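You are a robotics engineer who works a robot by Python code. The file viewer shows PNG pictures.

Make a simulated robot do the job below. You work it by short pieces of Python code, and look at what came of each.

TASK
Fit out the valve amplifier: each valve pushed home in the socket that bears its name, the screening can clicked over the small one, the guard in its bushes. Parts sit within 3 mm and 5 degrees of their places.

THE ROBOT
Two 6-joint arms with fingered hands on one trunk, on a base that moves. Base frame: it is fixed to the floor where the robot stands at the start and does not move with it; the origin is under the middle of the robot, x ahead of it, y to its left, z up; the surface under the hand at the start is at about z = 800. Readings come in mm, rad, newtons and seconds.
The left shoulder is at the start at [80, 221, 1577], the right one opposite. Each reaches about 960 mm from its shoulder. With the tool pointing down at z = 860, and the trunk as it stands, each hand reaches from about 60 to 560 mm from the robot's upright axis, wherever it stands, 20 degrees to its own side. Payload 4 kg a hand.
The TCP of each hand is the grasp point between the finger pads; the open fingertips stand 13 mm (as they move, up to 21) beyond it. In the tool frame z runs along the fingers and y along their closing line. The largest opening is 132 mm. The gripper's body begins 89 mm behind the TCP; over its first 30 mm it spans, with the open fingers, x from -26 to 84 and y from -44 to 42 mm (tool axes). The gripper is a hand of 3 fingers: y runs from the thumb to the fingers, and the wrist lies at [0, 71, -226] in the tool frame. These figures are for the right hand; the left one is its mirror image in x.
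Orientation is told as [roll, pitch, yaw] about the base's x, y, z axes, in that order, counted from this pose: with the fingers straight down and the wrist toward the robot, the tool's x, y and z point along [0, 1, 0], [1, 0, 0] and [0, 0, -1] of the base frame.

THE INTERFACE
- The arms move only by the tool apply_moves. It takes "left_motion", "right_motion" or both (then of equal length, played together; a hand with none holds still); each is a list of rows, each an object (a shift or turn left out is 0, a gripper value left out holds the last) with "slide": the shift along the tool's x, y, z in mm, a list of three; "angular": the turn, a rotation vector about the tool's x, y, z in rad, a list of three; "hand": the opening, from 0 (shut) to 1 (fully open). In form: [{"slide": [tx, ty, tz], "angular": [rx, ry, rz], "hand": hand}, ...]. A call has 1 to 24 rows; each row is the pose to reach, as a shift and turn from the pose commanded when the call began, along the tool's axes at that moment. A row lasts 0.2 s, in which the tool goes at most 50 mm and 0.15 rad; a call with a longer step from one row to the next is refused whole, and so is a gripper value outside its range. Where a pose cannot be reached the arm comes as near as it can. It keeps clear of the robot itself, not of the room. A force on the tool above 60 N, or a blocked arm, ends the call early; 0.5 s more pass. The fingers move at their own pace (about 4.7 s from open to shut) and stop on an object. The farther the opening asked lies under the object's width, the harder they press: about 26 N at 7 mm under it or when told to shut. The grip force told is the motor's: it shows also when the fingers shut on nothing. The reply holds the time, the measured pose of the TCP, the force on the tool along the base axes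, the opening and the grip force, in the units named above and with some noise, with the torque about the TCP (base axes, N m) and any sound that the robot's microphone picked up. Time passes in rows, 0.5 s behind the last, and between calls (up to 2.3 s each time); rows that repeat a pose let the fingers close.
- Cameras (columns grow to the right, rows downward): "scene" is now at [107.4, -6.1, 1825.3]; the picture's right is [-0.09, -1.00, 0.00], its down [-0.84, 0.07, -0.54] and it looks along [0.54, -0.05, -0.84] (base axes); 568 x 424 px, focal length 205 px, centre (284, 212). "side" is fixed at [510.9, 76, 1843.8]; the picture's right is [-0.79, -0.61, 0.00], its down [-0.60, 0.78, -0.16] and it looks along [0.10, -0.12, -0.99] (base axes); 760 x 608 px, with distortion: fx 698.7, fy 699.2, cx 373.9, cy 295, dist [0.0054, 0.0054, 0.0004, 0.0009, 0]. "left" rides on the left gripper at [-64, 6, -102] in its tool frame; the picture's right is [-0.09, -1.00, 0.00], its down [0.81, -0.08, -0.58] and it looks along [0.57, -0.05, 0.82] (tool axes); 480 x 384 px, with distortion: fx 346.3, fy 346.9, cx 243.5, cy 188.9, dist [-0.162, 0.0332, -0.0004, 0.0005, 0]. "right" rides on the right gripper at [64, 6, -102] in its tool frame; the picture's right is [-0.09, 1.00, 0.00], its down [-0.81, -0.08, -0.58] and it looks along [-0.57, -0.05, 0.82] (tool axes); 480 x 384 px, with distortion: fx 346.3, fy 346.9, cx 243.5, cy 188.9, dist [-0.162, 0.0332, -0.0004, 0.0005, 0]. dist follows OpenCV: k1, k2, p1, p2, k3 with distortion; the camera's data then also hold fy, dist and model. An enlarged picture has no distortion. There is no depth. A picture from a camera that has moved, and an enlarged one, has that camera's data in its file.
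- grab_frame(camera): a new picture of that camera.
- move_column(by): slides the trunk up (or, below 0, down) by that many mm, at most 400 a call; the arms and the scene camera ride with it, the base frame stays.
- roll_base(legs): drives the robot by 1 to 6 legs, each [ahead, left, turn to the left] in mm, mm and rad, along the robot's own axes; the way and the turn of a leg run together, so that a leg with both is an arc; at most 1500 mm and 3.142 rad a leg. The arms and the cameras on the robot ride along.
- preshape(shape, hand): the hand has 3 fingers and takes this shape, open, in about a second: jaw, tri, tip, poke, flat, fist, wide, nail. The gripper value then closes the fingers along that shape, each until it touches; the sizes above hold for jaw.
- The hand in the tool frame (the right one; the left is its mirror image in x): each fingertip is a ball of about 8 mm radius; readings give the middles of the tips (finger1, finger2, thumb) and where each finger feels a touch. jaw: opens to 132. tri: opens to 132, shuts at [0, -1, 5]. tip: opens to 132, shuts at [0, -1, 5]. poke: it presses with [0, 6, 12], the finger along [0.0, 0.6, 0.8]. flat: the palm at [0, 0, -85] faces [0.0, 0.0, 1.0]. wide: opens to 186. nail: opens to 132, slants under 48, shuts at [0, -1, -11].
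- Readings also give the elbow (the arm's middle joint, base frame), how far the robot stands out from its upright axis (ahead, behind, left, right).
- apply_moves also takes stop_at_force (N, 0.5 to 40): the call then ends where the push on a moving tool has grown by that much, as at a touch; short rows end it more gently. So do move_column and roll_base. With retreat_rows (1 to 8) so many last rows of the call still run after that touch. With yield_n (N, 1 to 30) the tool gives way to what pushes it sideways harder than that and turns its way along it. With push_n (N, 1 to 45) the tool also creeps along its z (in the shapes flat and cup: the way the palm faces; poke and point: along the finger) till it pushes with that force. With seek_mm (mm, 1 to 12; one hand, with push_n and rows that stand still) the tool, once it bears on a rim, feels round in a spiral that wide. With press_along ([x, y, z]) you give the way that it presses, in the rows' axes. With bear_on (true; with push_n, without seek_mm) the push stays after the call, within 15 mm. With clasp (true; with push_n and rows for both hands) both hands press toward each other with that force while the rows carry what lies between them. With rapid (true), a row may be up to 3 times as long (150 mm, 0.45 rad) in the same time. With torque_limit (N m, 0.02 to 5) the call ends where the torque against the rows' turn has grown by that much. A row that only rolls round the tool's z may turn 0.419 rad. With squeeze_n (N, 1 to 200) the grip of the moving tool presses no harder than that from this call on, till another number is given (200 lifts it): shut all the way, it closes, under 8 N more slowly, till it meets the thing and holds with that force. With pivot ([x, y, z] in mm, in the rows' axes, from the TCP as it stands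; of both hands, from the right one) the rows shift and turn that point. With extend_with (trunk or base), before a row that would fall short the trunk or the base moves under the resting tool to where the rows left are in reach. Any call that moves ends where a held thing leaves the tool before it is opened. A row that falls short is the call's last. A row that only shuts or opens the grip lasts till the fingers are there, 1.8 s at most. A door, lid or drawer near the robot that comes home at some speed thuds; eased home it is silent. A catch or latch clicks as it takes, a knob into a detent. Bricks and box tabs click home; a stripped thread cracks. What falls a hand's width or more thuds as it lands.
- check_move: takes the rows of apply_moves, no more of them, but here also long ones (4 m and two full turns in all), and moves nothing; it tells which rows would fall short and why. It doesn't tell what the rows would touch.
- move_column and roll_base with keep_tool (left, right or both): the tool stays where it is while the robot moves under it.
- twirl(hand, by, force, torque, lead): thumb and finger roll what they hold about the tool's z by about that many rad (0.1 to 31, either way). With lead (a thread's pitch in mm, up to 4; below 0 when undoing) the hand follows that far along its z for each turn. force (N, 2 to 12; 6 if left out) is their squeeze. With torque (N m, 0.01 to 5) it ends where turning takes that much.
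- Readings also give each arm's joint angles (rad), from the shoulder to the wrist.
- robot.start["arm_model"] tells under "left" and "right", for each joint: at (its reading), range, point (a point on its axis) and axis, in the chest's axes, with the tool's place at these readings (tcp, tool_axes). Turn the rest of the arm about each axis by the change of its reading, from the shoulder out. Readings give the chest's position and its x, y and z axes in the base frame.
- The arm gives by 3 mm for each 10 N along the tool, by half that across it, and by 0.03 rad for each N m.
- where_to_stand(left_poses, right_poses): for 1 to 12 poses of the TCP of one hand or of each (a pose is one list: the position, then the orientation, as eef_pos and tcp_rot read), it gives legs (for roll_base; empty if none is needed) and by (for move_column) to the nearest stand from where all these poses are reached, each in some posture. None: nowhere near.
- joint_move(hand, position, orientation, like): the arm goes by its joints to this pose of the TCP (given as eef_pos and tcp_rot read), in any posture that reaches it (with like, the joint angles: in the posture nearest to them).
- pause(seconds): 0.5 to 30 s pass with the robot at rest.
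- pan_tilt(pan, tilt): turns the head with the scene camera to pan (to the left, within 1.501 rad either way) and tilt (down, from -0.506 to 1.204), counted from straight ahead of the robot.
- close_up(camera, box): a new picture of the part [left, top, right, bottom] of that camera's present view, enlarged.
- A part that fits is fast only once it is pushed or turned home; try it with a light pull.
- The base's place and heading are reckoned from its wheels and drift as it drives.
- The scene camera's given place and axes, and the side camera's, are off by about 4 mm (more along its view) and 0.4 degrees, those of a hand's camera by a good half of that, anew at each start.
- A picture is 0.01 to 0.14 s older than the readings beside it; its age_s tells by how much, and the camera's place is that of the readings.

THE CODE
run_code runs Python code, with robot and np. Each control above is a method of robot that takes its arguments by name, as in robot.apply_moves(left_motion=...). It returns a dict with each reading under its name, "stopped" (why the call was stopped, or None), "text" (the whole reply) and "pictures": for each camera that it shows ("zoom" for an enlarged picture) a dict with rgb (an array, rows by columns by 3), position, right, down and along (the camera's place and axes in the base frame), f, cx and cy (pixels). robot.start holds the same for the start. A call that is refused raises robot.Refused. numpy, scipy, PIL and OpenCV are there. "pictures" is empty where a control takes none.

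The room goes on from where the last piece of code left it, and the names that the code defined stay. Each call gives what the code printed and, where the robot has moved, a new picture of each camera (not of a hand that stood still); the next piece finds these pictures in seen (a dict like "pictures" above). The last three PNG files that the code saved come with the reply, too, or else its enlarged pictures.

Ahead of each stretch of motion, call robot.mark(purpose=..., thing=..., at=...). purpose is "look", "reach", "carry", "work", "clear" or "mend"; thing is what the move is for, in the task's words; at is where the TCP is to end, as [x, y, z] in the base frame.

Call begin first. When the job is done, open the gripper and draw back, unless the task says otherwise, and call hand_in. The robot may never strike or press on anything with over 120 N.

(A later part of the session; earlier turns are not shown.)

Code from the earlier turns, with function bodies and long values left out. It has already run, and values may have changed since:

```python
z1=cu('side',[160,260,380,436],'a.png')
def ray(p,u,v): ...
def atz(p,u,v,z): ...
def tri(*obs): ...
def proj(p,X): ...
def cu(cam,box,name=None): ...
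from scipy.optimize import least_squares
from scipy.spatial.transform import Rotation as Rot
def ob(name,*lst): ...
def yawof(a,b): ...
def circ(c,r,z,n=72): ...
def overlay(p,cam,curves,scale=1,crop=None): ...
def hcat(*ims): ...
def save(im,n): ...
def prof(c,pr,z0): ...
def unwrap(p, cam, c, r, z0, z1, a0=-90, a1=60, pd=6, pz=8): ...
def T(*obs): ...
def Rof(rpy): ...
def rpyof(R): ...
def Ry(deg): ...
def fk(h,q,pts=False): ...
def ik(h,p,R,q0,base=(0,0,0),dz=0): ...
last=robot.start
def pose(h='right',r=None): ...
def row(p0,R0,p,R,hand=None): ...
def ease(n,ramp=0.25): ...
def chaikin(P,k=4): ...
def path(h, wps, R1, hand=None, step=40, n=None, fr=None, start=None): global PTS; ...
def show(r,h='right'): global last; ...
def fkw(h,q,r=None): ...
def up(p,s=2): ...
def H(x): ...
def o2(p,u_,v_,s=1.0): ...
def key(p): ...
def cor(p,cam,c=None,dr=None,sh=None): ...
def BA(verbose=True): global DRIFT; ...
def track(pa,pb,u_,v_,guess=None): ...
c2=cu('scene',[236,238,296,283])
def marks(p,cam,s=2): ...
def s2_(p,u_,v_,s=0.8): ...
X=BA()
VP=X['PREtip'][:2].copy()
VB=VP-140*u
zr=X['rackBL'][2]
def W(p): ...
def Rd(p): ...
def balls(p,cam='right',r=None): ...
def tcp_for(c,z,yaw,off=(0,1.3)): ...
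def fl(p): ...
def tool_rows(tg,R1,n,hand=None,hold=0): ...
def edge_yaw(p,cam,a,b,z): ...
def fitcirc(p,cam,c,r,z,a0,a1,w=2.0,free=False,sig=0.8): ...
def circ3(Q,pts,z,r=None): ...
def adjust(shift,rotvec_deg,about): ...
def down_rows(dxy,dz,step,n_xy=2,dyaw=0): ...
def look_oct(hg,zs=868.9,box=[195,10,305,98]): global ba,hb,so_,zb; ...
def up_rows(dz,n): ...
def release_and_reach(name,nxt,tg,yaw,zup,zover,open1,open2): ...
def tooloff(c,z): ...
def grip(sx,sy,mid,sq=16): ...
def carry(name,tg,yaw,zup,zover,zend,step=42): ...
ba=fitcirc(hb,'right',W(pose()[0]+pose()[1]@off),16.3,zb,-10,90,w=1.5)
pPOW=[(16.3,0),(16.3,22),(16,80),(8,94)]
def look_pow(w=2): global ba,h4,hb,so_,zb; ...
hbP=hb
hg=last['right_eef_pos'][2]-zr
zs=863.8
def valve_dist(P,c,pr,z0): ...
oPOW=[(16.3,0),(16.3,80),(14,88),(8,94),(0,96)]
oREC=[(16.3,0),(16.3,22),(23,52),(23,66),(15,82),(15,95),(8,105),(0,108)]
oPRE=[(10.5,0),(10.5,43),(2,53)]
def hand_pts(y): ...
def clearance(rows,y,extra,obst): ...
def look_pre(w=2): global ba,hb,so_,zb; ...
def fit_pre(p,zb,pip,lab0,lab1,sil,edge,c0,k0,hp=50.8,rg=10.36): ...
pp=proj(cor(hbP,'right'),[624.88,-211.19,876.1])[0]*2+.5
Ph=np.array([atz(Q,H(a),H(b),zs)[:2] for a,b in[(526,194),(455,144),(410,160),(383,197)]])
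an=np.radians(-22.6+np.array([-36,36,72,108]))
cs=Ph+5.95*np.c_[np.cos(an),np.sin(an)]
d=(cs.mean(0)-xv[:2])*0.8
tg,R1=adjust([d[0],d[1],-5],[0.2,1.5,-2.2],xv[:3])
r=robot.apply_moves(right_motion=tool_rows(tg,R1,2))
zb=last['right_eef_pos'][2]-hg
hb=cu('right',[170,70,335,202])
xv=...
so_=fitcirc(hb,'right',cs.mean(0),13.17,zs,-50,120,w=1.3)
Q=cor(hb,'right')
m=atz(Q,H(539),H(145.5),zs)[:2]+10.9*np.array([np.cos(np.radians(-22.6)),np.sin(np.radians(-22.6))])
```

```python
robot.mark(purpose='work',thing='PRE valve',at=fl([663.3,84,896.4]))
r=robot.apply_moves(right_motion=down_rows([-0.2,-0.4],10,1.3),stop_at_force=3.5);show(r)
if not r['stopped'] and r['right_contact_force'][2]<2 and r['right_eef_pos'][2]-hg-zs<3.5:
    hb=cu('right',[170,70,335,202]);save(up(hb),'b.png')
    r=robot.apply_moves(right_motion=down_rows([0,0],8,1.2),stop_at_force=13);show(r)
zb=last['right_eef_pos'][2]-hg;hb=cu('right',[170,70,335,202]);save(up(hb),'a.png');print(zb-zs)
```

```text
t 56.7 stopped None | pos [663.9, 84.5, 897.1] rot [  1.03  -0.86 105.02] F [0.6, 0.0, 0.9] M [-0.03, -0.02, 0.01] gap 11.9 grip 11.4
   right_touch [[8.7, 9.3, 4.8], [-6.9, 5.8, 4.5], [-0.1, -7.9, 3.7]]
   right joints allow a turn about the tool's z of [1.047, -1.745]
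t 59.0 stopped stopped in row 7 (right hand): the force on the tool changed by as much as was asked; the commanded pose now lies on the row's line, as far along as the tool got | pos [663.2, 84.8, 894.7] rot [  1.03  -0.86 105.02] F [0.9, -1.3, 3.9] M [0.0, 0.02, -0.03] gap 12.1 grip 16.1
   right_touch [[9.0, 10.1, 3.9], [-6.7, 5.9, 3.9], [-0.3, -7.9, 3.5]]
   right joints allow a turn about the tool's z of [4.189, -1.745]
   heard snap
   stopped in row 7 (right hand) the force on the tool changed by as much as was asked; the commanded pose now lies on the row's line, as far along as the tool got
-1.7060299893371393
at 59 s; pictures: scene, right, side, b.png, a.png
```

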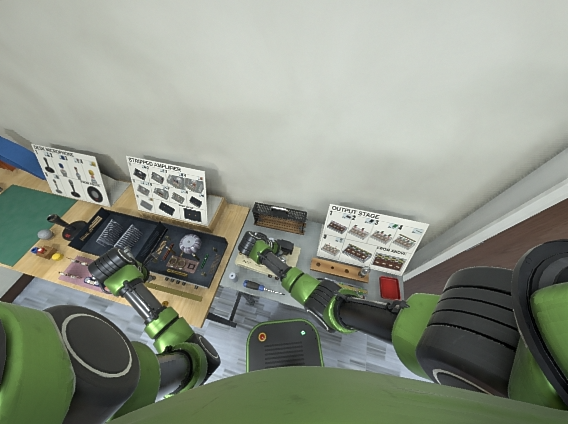

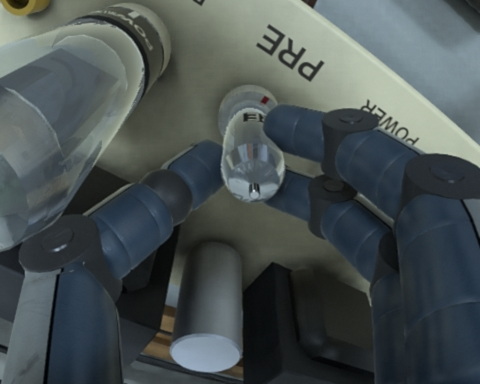

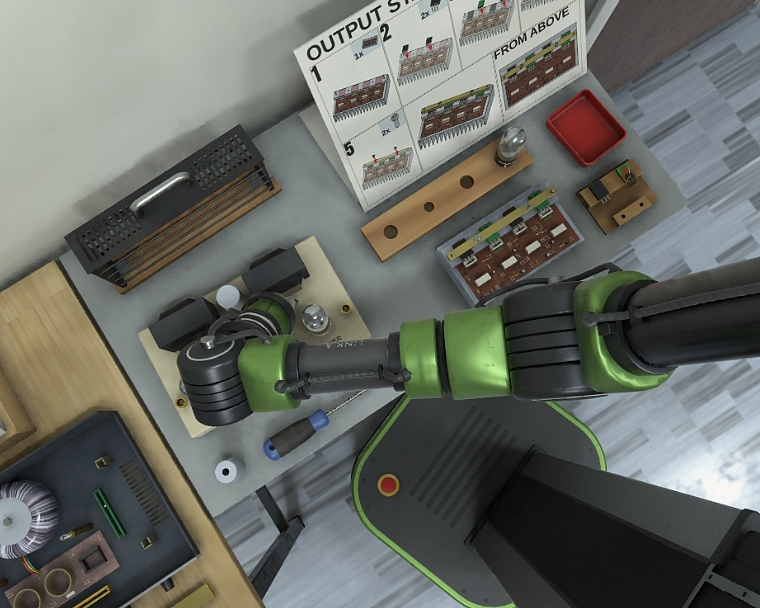

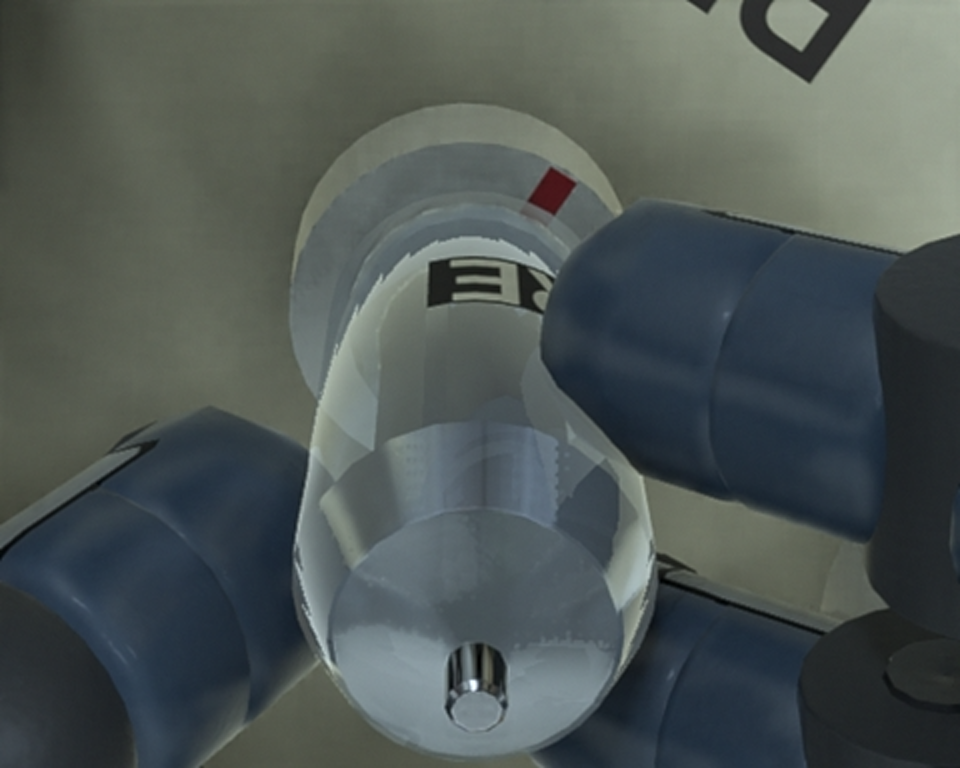

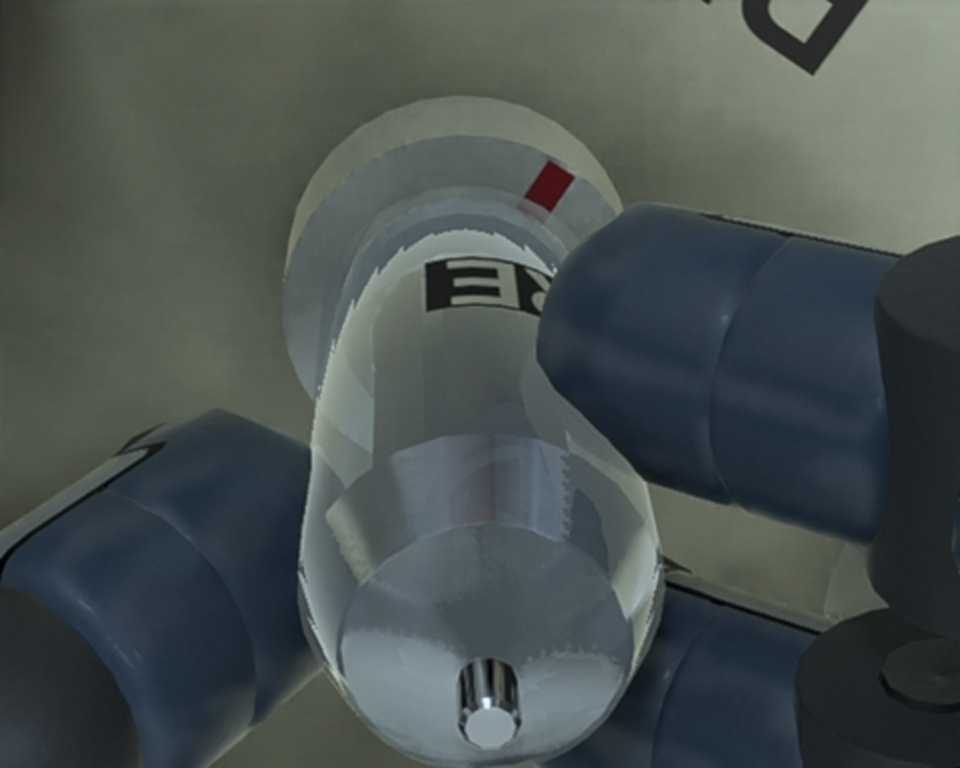

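```python
z0=last['right_eef_pos'][2]
r=robot.apply_moves(right_motion=up_rows(4.5,2));show(r)
assert r['right_contact_force'][2]<-2 and r['right_eef_pos'][2]-z0<3
robot.mark(purpose='clear',thing='PRE valve',at=fl(pose()[0]))
r=robot.apply_moves(right_motion=[{'hand':0.21}]);show(r)
p0,R0_=pose();tg=tcp_for(VB,884,98,(0.3,1.1))
rows=path('right',[[p0[0],p0[1],1005],[635,0,1005],[tg[0],tg[1],985],tg],Ry(98),hand=0.36,step=42,fr=[-0.6,-0.6,1,1])
for q_ in rows[:4]: q_['hand']=0.21
cl=clearance(rows,23,[],[('P2',oPOW),('RECT',oREC)]);c=robot.check_move(right_motion=rows)['text'];print(len(rows),cl,c)
assert c.startswith('every row') and cl['P2'][0]>7
robot.mark(purpose='reach',thing='POWER valve',at=fl(tg))
r=robot.apply_moves(right_motion=rows);show(r);print(tg)
h4=cu('right',[100,20,400,260]);hb=cu('right',[190,40,310,136])
f_=fitcirc(hb,'right',VB,16.3,zr,-30,75,w=2);print(f_,VB,tooloff(f_[0],880))
save(hcat(overlay(h4,'right',prof(f_[0],pPOW,zr),2),overlay(hb,'right',prof(f_[0],pPOW[:1],zr),2)),'a.png')
save(unwrap(hb,'right',f_[0],16.5,822,846,-90,60),'b.png')
am=cu('scene',[232,232,300,283]);save(up(am),'c.png')
```

```text
t 59.6 stopped None | pos [663.7, 84.2, 895.7] rot [  1.09  -0.86 105.02] F [4.1, 0.9, -7.9] M [-0.02, -0.03, 0.01] gap 11.5 grip 15.5
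   right_touch [[7.7, 10.1, 4.9], [-7.2, 6.5, 5.5], [-0.2, -8.0, 3.8]]
   right joints allow a turn about the tool's z of [0.873, -1.745]
t 61.4 stopped None | pos [663.0, 84.2, 896.3] rot [  1.09  -0.86 105.02] F [-0.7, -0.9, -0.3] M [0.0, -0.02, 0.0] gap 27.9 grip 0.0
   left_mean force [0.04, -0.23, 0.08]
   right_mean force [0.16, -0.07, 0.25]
   right joints allow a turn about the tool's z of [1.047, -1.745]
   heard pop
18 {'P2': (9.5, 0.0), 'RECT': (37.9, 0.0)} every row is in reach
right fingertips at the last pose, as now bent (base frame): [[562.0, -325.0, 883.0], [586.0, -320.0, 883.0], [580.0, -366.0, 884.0]]
t 65.5 stopped None | pos [577.0, -344.6, 888.2] rot [ 0.06  0.11 97.86] F [-0.4, 0.1, 0.2] M [0.02, 0.01, 0.0] gap 47.9 grip 0.1
   right joints allow a turn about the tool's z of [1.571, -0.698]
[ 578.3773827  -343.17672948  884.        ]
(array([ 580.8 , -343.32]), 16.3, 0.02) [ 580.44221099 -342.96748468] [-1.57  1.94  8.19]
at 66 s; pictures: scene, right, side, a.png, b.png, c.png
```

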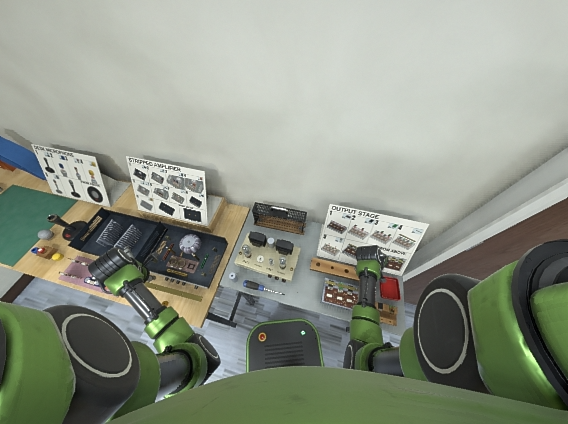

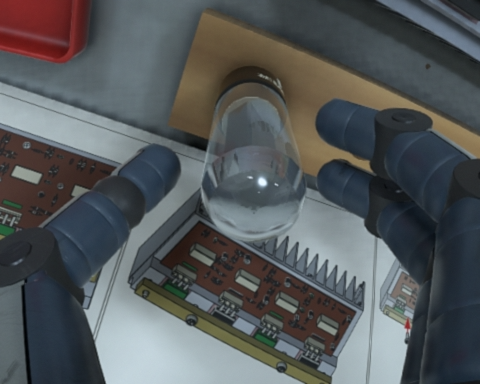

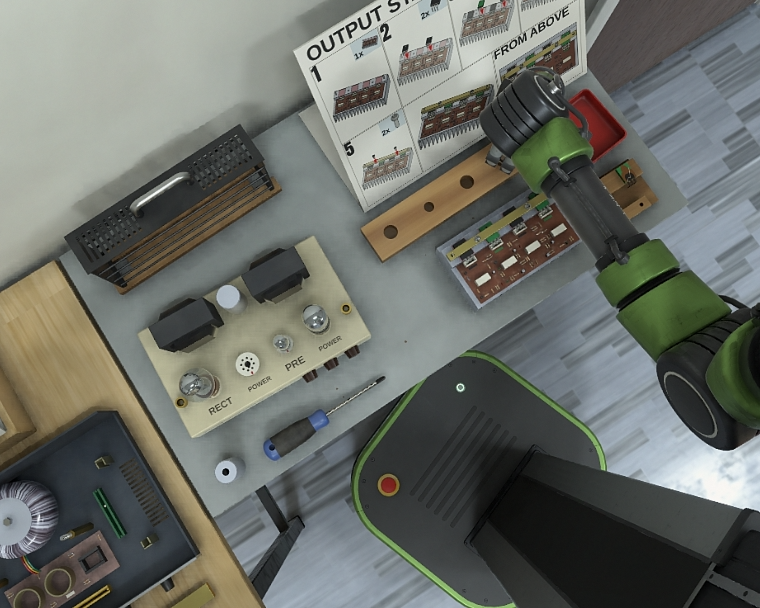

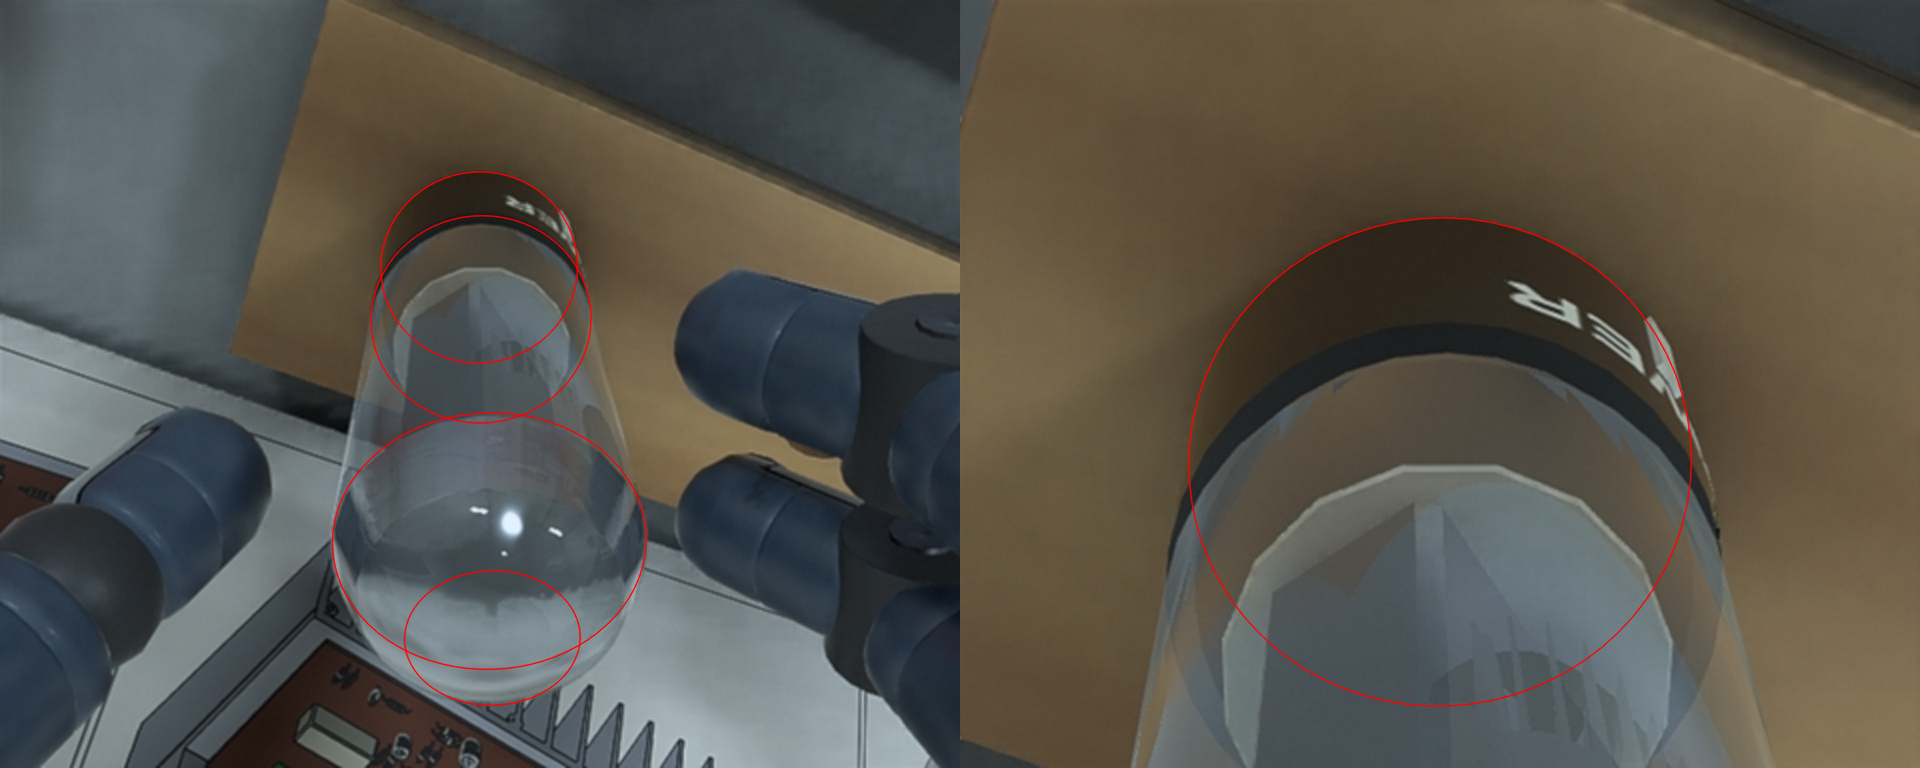

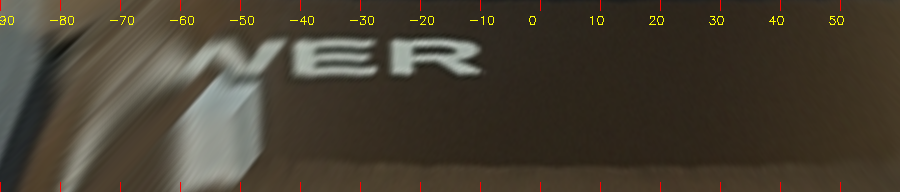

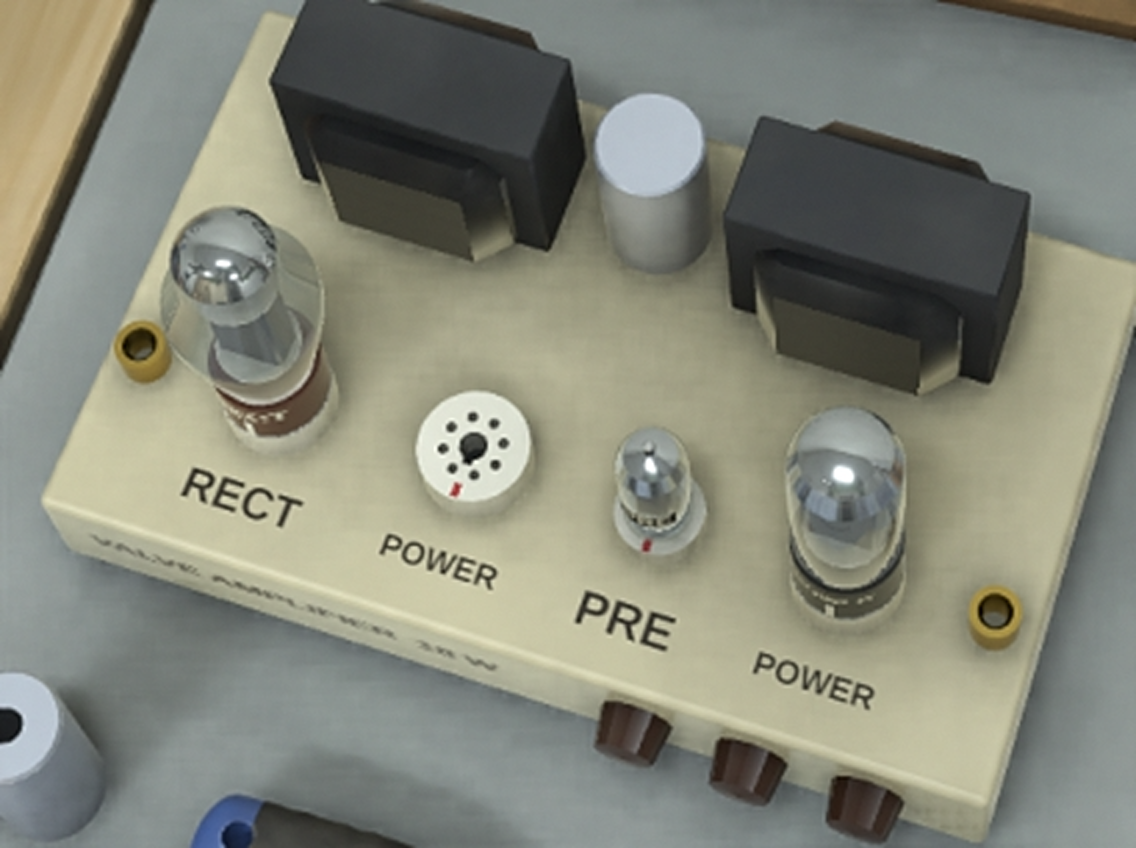

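```python
grip(-1.2,0.4,0.31)
hg=last['right_eef_pos'][2]-zr;hb=cu('right',[190,40,310,136])
f2_=fitcirc(hb,'right',f_[0],16.3,zr,-30,75,w=2);off=tooloff(f2_[0],zr);print(hg,f2_,off)
save(unwrap(hb,'right',f2_[0],16.5,822,846,-90,60),'b.png')
h4=cu('right',[100,20,400,260]);save(hcat(overlay(h4,'right',prof(f2_[0],pPOW,zr),2),overlay(hb,'right',prof(f2_[0],pPOW[:1],zr),2)),'a.png')
yaw=128;p0,R0_=pose()
tg=tcp_for(X['P1'],868.9+hg+21,yaw,off)+[0,-2,0]
def planB(yaw): return path('right',[p0+[0,0,130],[625,-20,1068],[tg[0]-2,tg[1],1062],tg],Ry(yaw),step=42,fr=[0,1,1,1])
rows=planB(yaw)
print(len(rows),clearance(rows,20,[[0,1,z_,16.5] for z_ in (0,16,32,48,55)]+[[0,1,70,10]],[('P2',oPOW),('RECT',oREC),('PRE',oPRE)]))
print(robot.check_move(right_motion=rows)['text'])
```

```text
t 67.9 stopped None | pos [578.8, -344.0, 887.2] rot [ 0.06  0.11 97.86] F [0.1, -0.8, 0.0] M [-0.04, -0.01, 0.0] gap 27.3 grip 11.5
   right_touch [[9.0, 15.0, 4.4], [-7.5, 14.4, 4.4], [0.6, -13.5, 2.8]]
   right joints allow a turn about the tool's z of [1.571, -0.698]
62.70602998933725 (array([ 579.95, -344.1 ]), 16.3, 0.02) [ 1.19  1.04 62.71]
21 {'P2': (20.7, 14.1), 'RECT': (16.5, 21.0), 'PRE': (29.1, 20.2)}
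every row is in reach
right fingertips at the last pose, as now bent (base frame): [[663.0, 145.0, 948.0], [682.0, 159.0, 948.0], [697.0, 120.0, 950.0]]
at 68 s; pictures: scene, right, side, b.png, a.png
```

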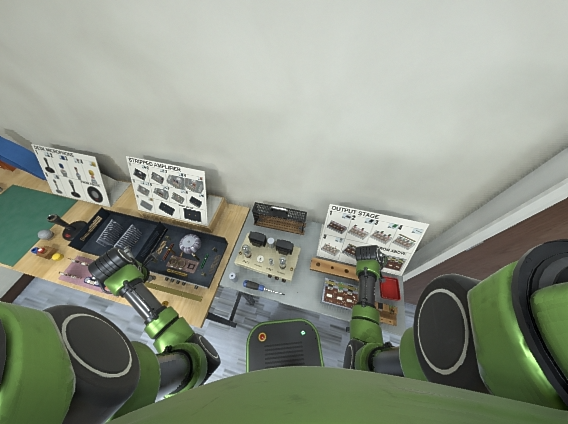

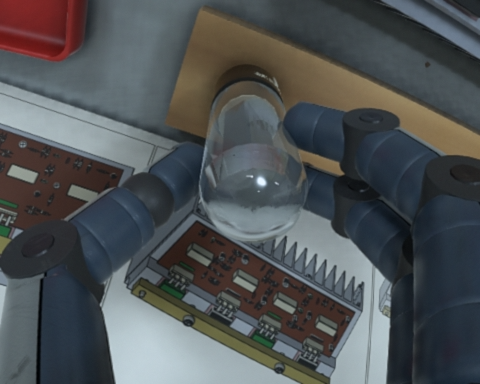

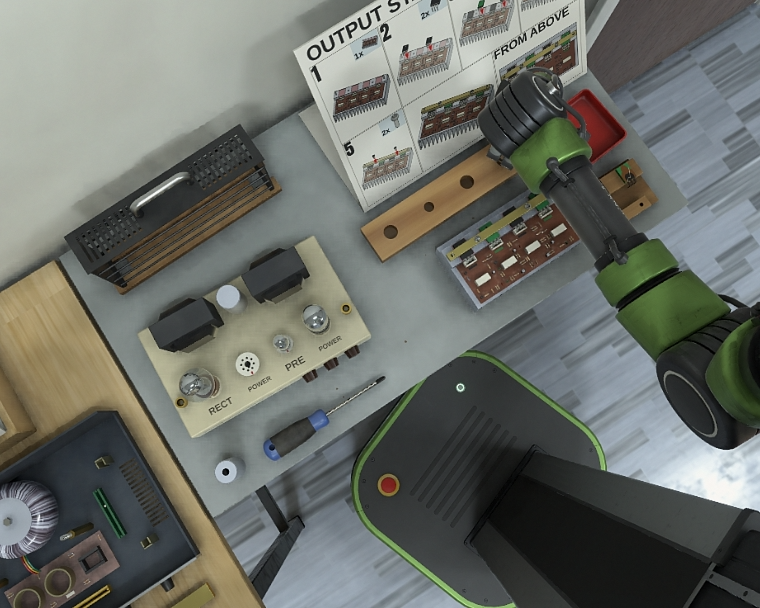

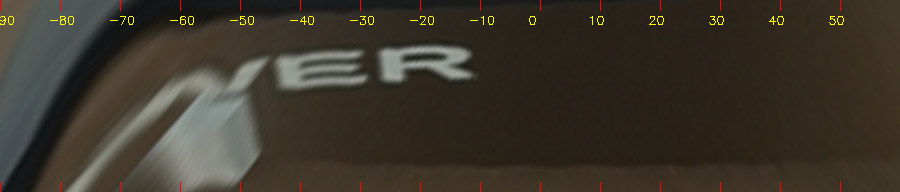

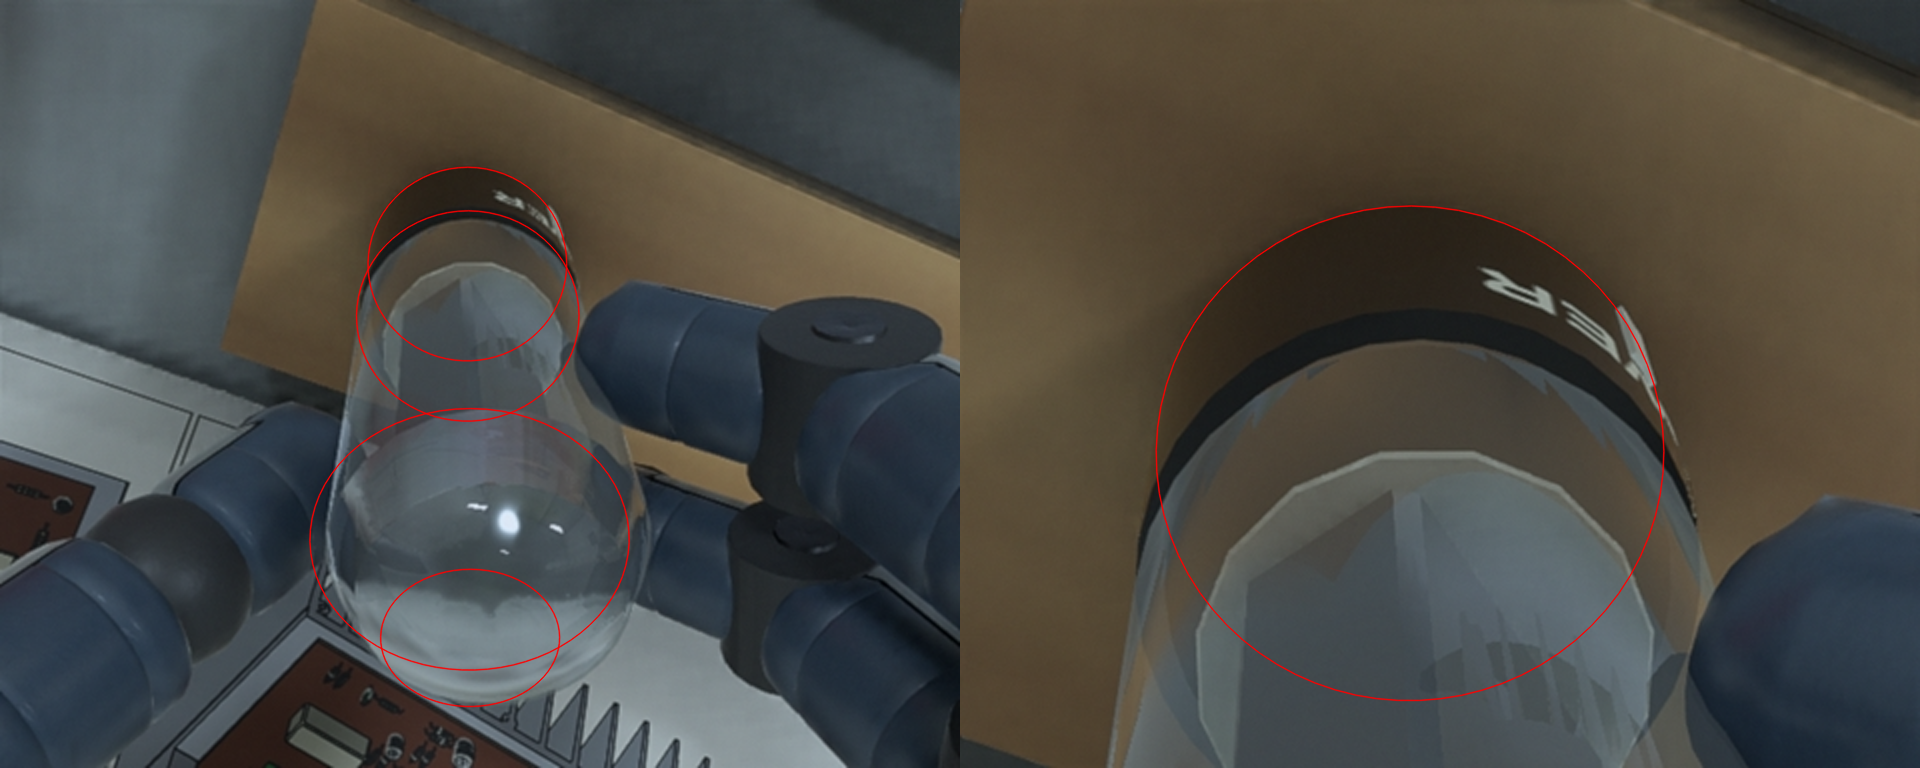

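```python
yaw=129;R1=Rot.from_rotvec(np.radians(np.cross([0,0,1],-1.1*Ry(yaw)[:,1]))).as_matrix()@Ry(yaw)
tg=Rd([*X['P1'][:2],868.9+22])-R1@off+[-0.5,-1.8,0]
rows=path('right',[p0+[0,0,130],[625,-20,1068],[tg[0]-2,tg[1],1062],tg],R1,step=42,fr=[0,1,1,1])
robot.mark(purpose='carry',thing='POWER valve',at=fl([tg[0],tg[1],868.9+hg]))
r=robot.apply_moves(right_motion=rows);show(r);print(tg)
so_=(X['P1'],);look_pow()
```

```text
t 72.7 stopped None | pos [685.9, 136.5, 953.3] rot [  0.11  -0.97 129.03] F [-0.3, 0.3, -0.6] M [-0.02, -0.03, 0.01] gap 26.3 grip 11.5
   right_touch [[8.5, 14.9, 4.6], [-7.1, 14.4, 4.9], [-0.2, -14.6, 3.4]]
   right joints allow a turn about the tool's z of [0.873, -1.396]
[685.86508894 135.46881296 953.57847797]
(array([685.68, 137.43]), 16.45, 0.04) (array([685.66, 136.39]), 16.3, 0.02) 21.7
at 73 s; pictures: scene, right, side, a.png, b.png
```

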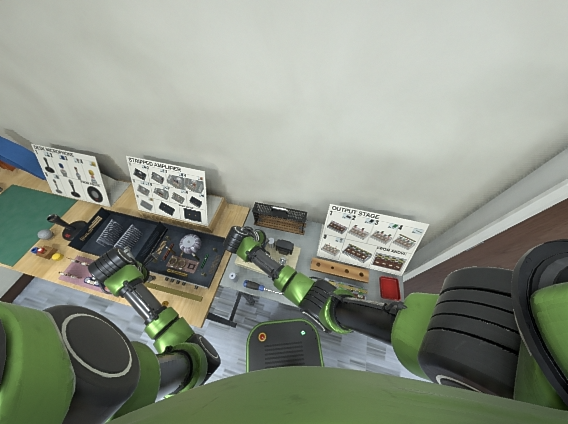

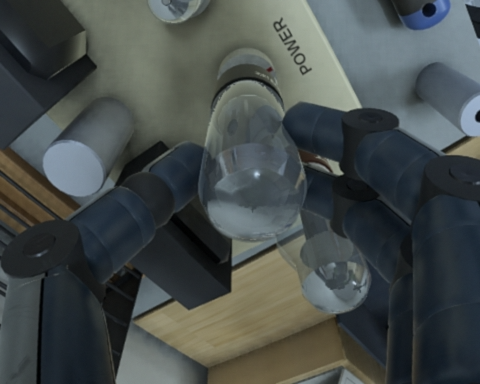

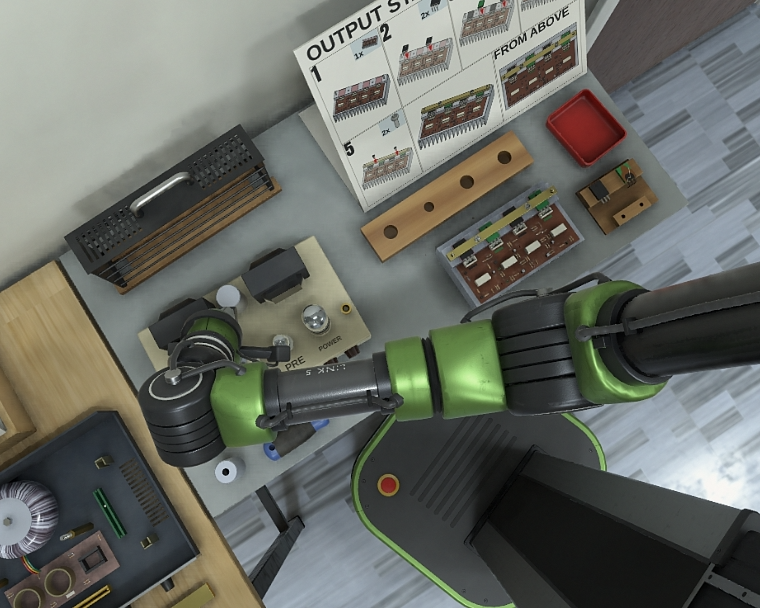

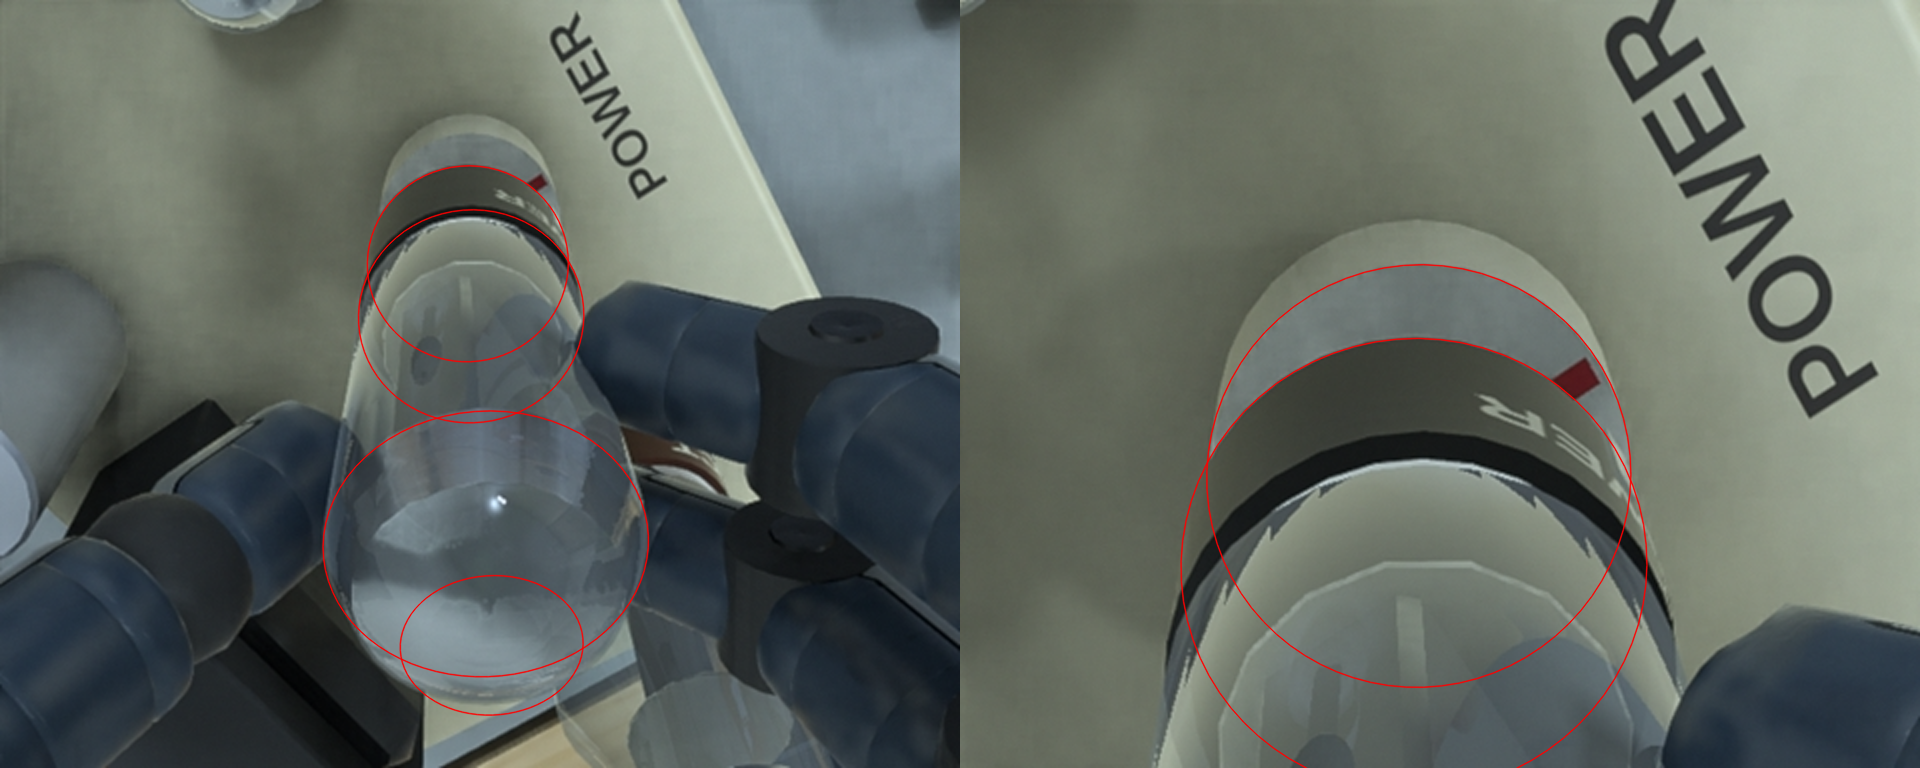

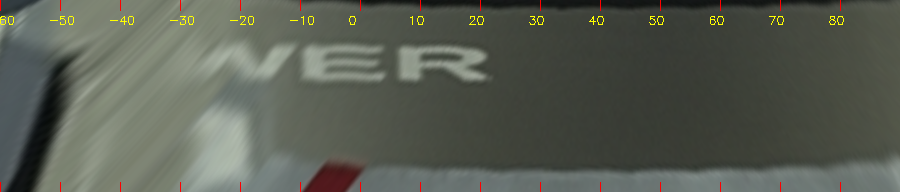

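```python
robot.mark(purpose='work',thing='POWER valve',at=fl([685.9,137.4,931.5]))
r=robot.apply_moves(right_motion=down_rows([0,0.9],20,2.0),stop_at_force=5);show(r)
if not r['stopped'] and r['right_contact_force'][2]<3:
    r=robot.apply_moves(right_motion=down_rows([0,0],9,1.3),stop_at_force=18);show(r)
look_pow(1.2)
```

```text
t 75.1 stopped None | pos [685.8, 137.9, 933.8] rot [  0.11  -0.97 129.03] F [0.1, 0.6, -0.7] M [0.0, -0.01, 0.05] gap 26.3 grip 10.9
   right_touch [[9.6, 15.0, 5.4], [-6.1, 13.4, 4.3], [-0.1, -14.3, 3.0]]
   right joints allow a turn about the tool's z of [1.222, -1.396]
t 76.7 stopped None | pos [686.4, 138.1, 931.1] rot [  0.    -0.92 129.03] F [-2.1, -1.0, 13.2] M [-0.04, 0.0, -0.01] gap 26.6 grip 16.0
   right_touch [[9.4, 14.7, 3.7], [-7.5, 13.9, 3.9], [0.1, -14.2, 3.0]]
   right joints allow a turn about the tool's z of [4.538, -1.396]
   heard snap
(array([686.45, 138.81]), 16.45, 0.03) (array([686.41, 138.79]), 16.3, 0.02) -0.5
at 77 s; pictures: scene, right, side, a.png, b.png
```

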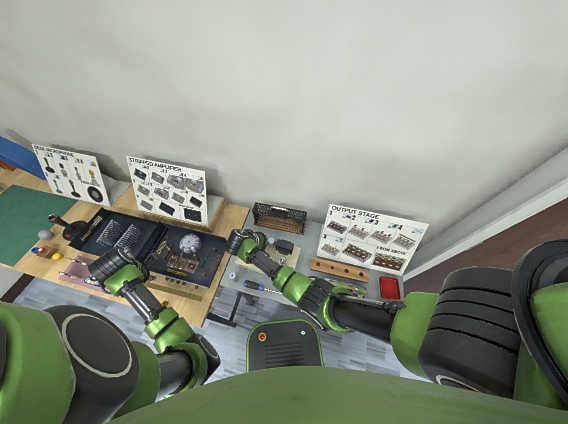

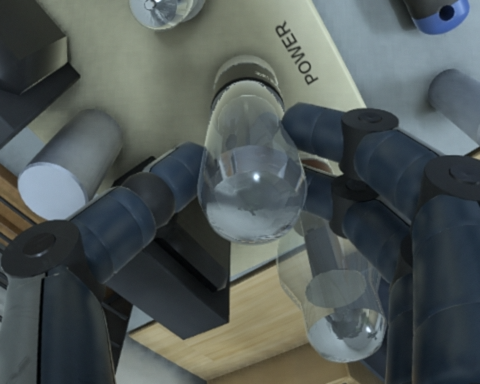

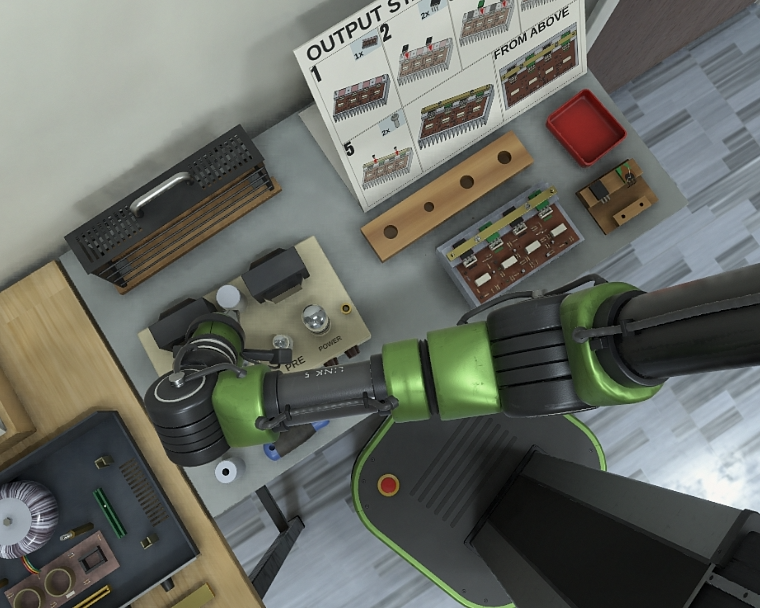

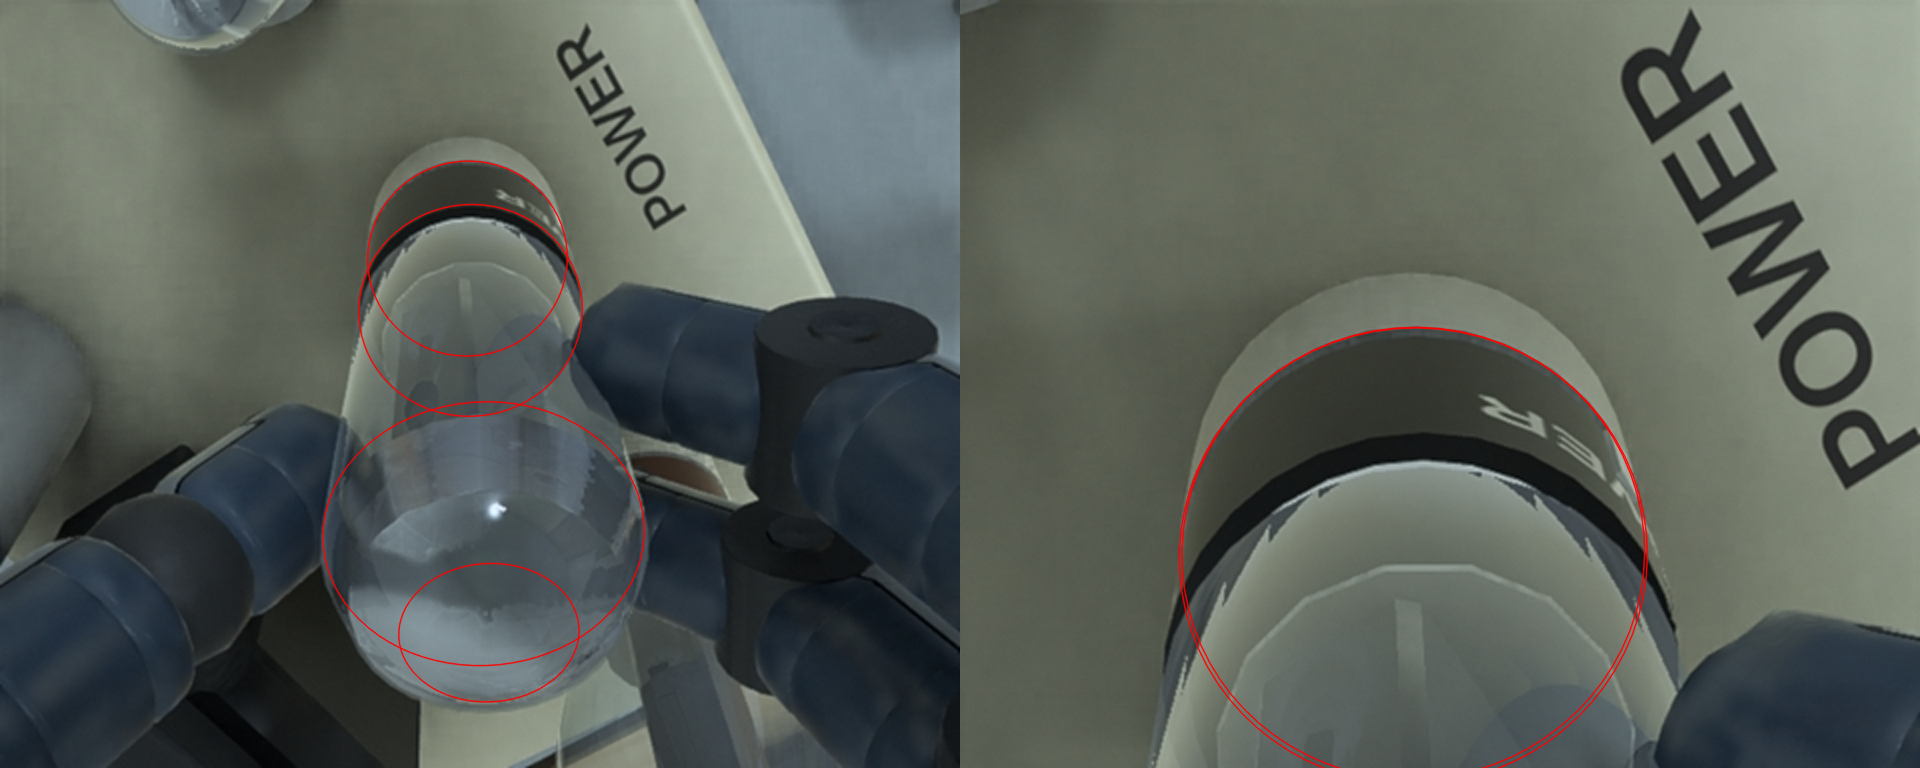

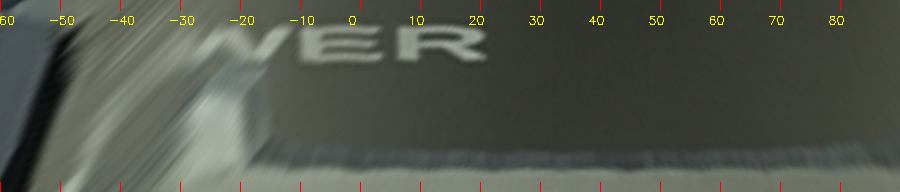

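```python
z0=last['right_eef_pos'][2]
r=robot.apply_moves(right_motion=up_rows(8,3));show(r)
assert r['right_contact_force'][2]<-1.5 and r['right_eef_pos'][2]-z0<3 and 'heard' not in r
robot.mark(purpose='clear',thing='POWER valve',at=fl(pose()[0]))
r=robot.apply_moves(right_motion=[{'hand':0.29}]);show(r)
OB=[('P2',oPOW),('P1',oPOW),('RECT',oREC)]
p0,R0_=pose()
for yw in (125,130,135,140):
    tg=tcp_for(X['PRE'],zs+33,yw,(0.8,1.5))
    rows=path('right',[[p0[0],p0[1],1012],[tg[0],tg[1],1012],tg],Ry(yw),hand=0.25,step=26,fr=[0,1,1])
    print(yw,len(rows),clearance(rows,27,[],OB),clearance(rows[-1:]*2,25,[],[]) )
    S=hand_pts(25);P=W(tg+S[:,:3]@Ry(yw).T);print([(n,round(min((valve_dist(P+[0,0,dz_],X[n],pr,X[n][2])-S[:,3]).min() for dz_ in range(0,80,5)),1)) for n,pr in OB])
```

```text
t 77.9 stopped None | pos [685.0, 138.2, 932.3] rot [  0.11  -0.97 129.03] F [0.8, 1.0, -2.3] M [-0.01, 0.01, -0.04] gap 25.1 grip 16.4
   right_touch [[8.9, 15.3, 5.4], [-7.9, 14.5, 5.3], [-0.4, -14.0, 4.2]]
   right joints allow a turn about the tool's z of [1.222, -1.396]
t 79.1 stopped None | pos [685.3, 138.3, 931.8] rot [  0.11  -0.97 129.03] F [-0.2, 0.1, 1.1] M [0.02, 0.02, 0.0] gap 38.5 grip 0.2
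   left_mean force [-0.28, 0.07, 0.25]
   right_mean force [0.43, 1.3, -0.93]
   right joints allow a turn about the tool's z of [1.222, -1.396]
125 11 {'P2': (24.2, 11.0), 'P1': (3.4, 0.0), 'RECT': (10.2, 0.0)} {}
[('P2', 24.0), ('P1', 10.3), ('RECT', 54.2)]
130 11 {'P2': (27.1, 8.8), 'P1': (3.4, 0.0), 'RECT': (10.2, 0.0)} {}
[('P2', 27.0), ('P1', 13.2), ('RECT', 58.9)]
135 11 {'P2': (27.7, 11.0), 'P1': (3.4, 0.0), 'RECT': (10.2, 0.0)} {}
[('P2', 27.7), ('P1', 15.7), ('RECT', 63.8)]
140 11 {'P2': (25.6, 11.0), 'P1': (3.4, 0.0), 'RECT': (10.2, 0.0)} {}
[('P2', 25.6), ('P1', 17.8), ('RECT', 68.2)]
at 79 s; pictures: scene, right, side
```

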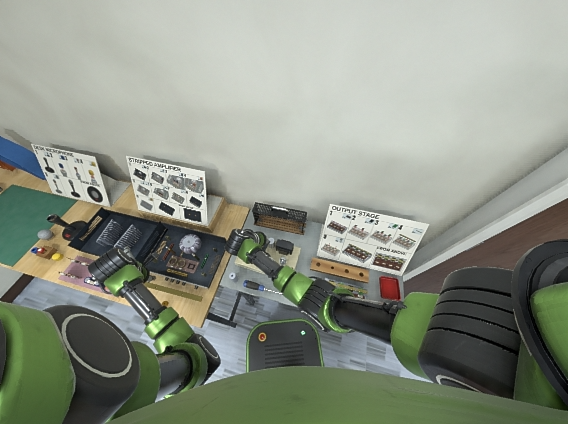

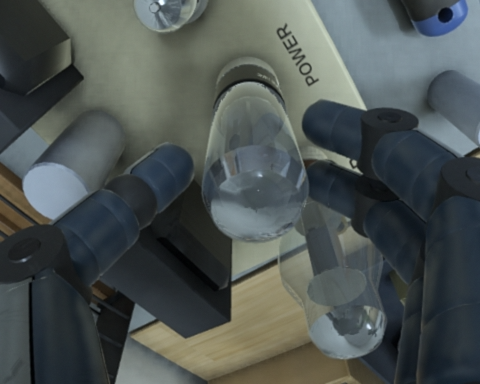

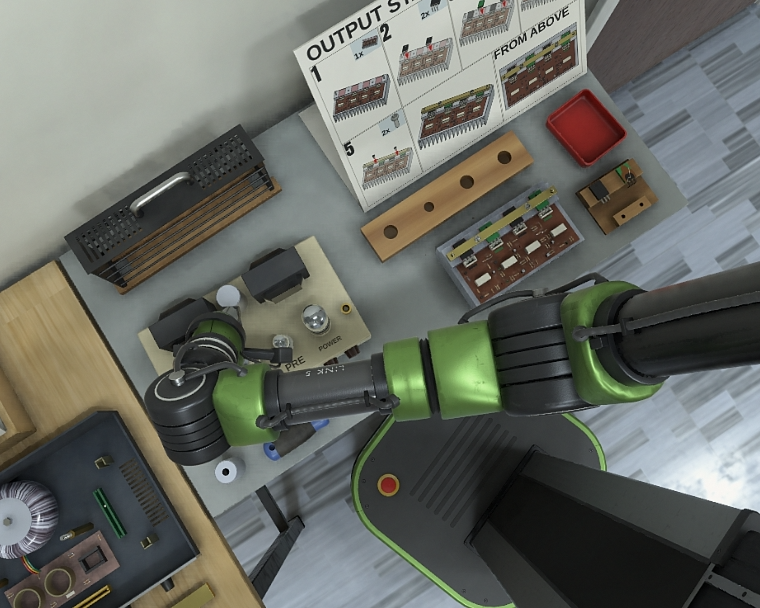

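```python
Rp=cor(seen['right'],'right');p0,R0_=pose()
def tool_at_x(u_,v_,x):
    o,d=ray(Rp,u_,v_);o=R0_.T@(Rd(o)-p0);d=R0_.T@d;return (o+d*(x-o[0])/d[0]).round(1)
print('thumb PIP',tool_at_x(22,252,9),'DIP',tool_at_x(130,198,0),'finger DIP',tool_at_x(390,119,20),'PIP',tool_at_x(474,177,21))
tf=T(('side',z1,335,149),('scene',c2,H(746),H(132)));print(tf)
bl=T(('side',z1,386,139),('scene',c2,H(803),H(254)));print(bl)
e1=np.array([np.cos(np.radians(-22.6)),np.sin(np.radians(-22.6)),0]);e2=np.array([-e1[1],e1[0],0])
for P in(tf[0],bl[0]): print((P-X['PRE'])@e1,(P-X['PRE'])@e2,P[2])
```

```text
thumb PIP [  9.  -55.8 -45.9] DIP [  0.  -39.  -13.7] finger DIP [ 20.   40.1 -13.4] PIP [ 21.   47.  -45.2]
(array([706.7,  61.8, 969.5]), [2.6, 2.6])
(array([714.2,  47.3, 872.8]), [0.2, 0.2])
48.434313914734254 -5.006080260696152 969.5
60.93067272164876 -15.510413488885847 872.8
at 79 s; pictures: none, as the robot has not moved
```

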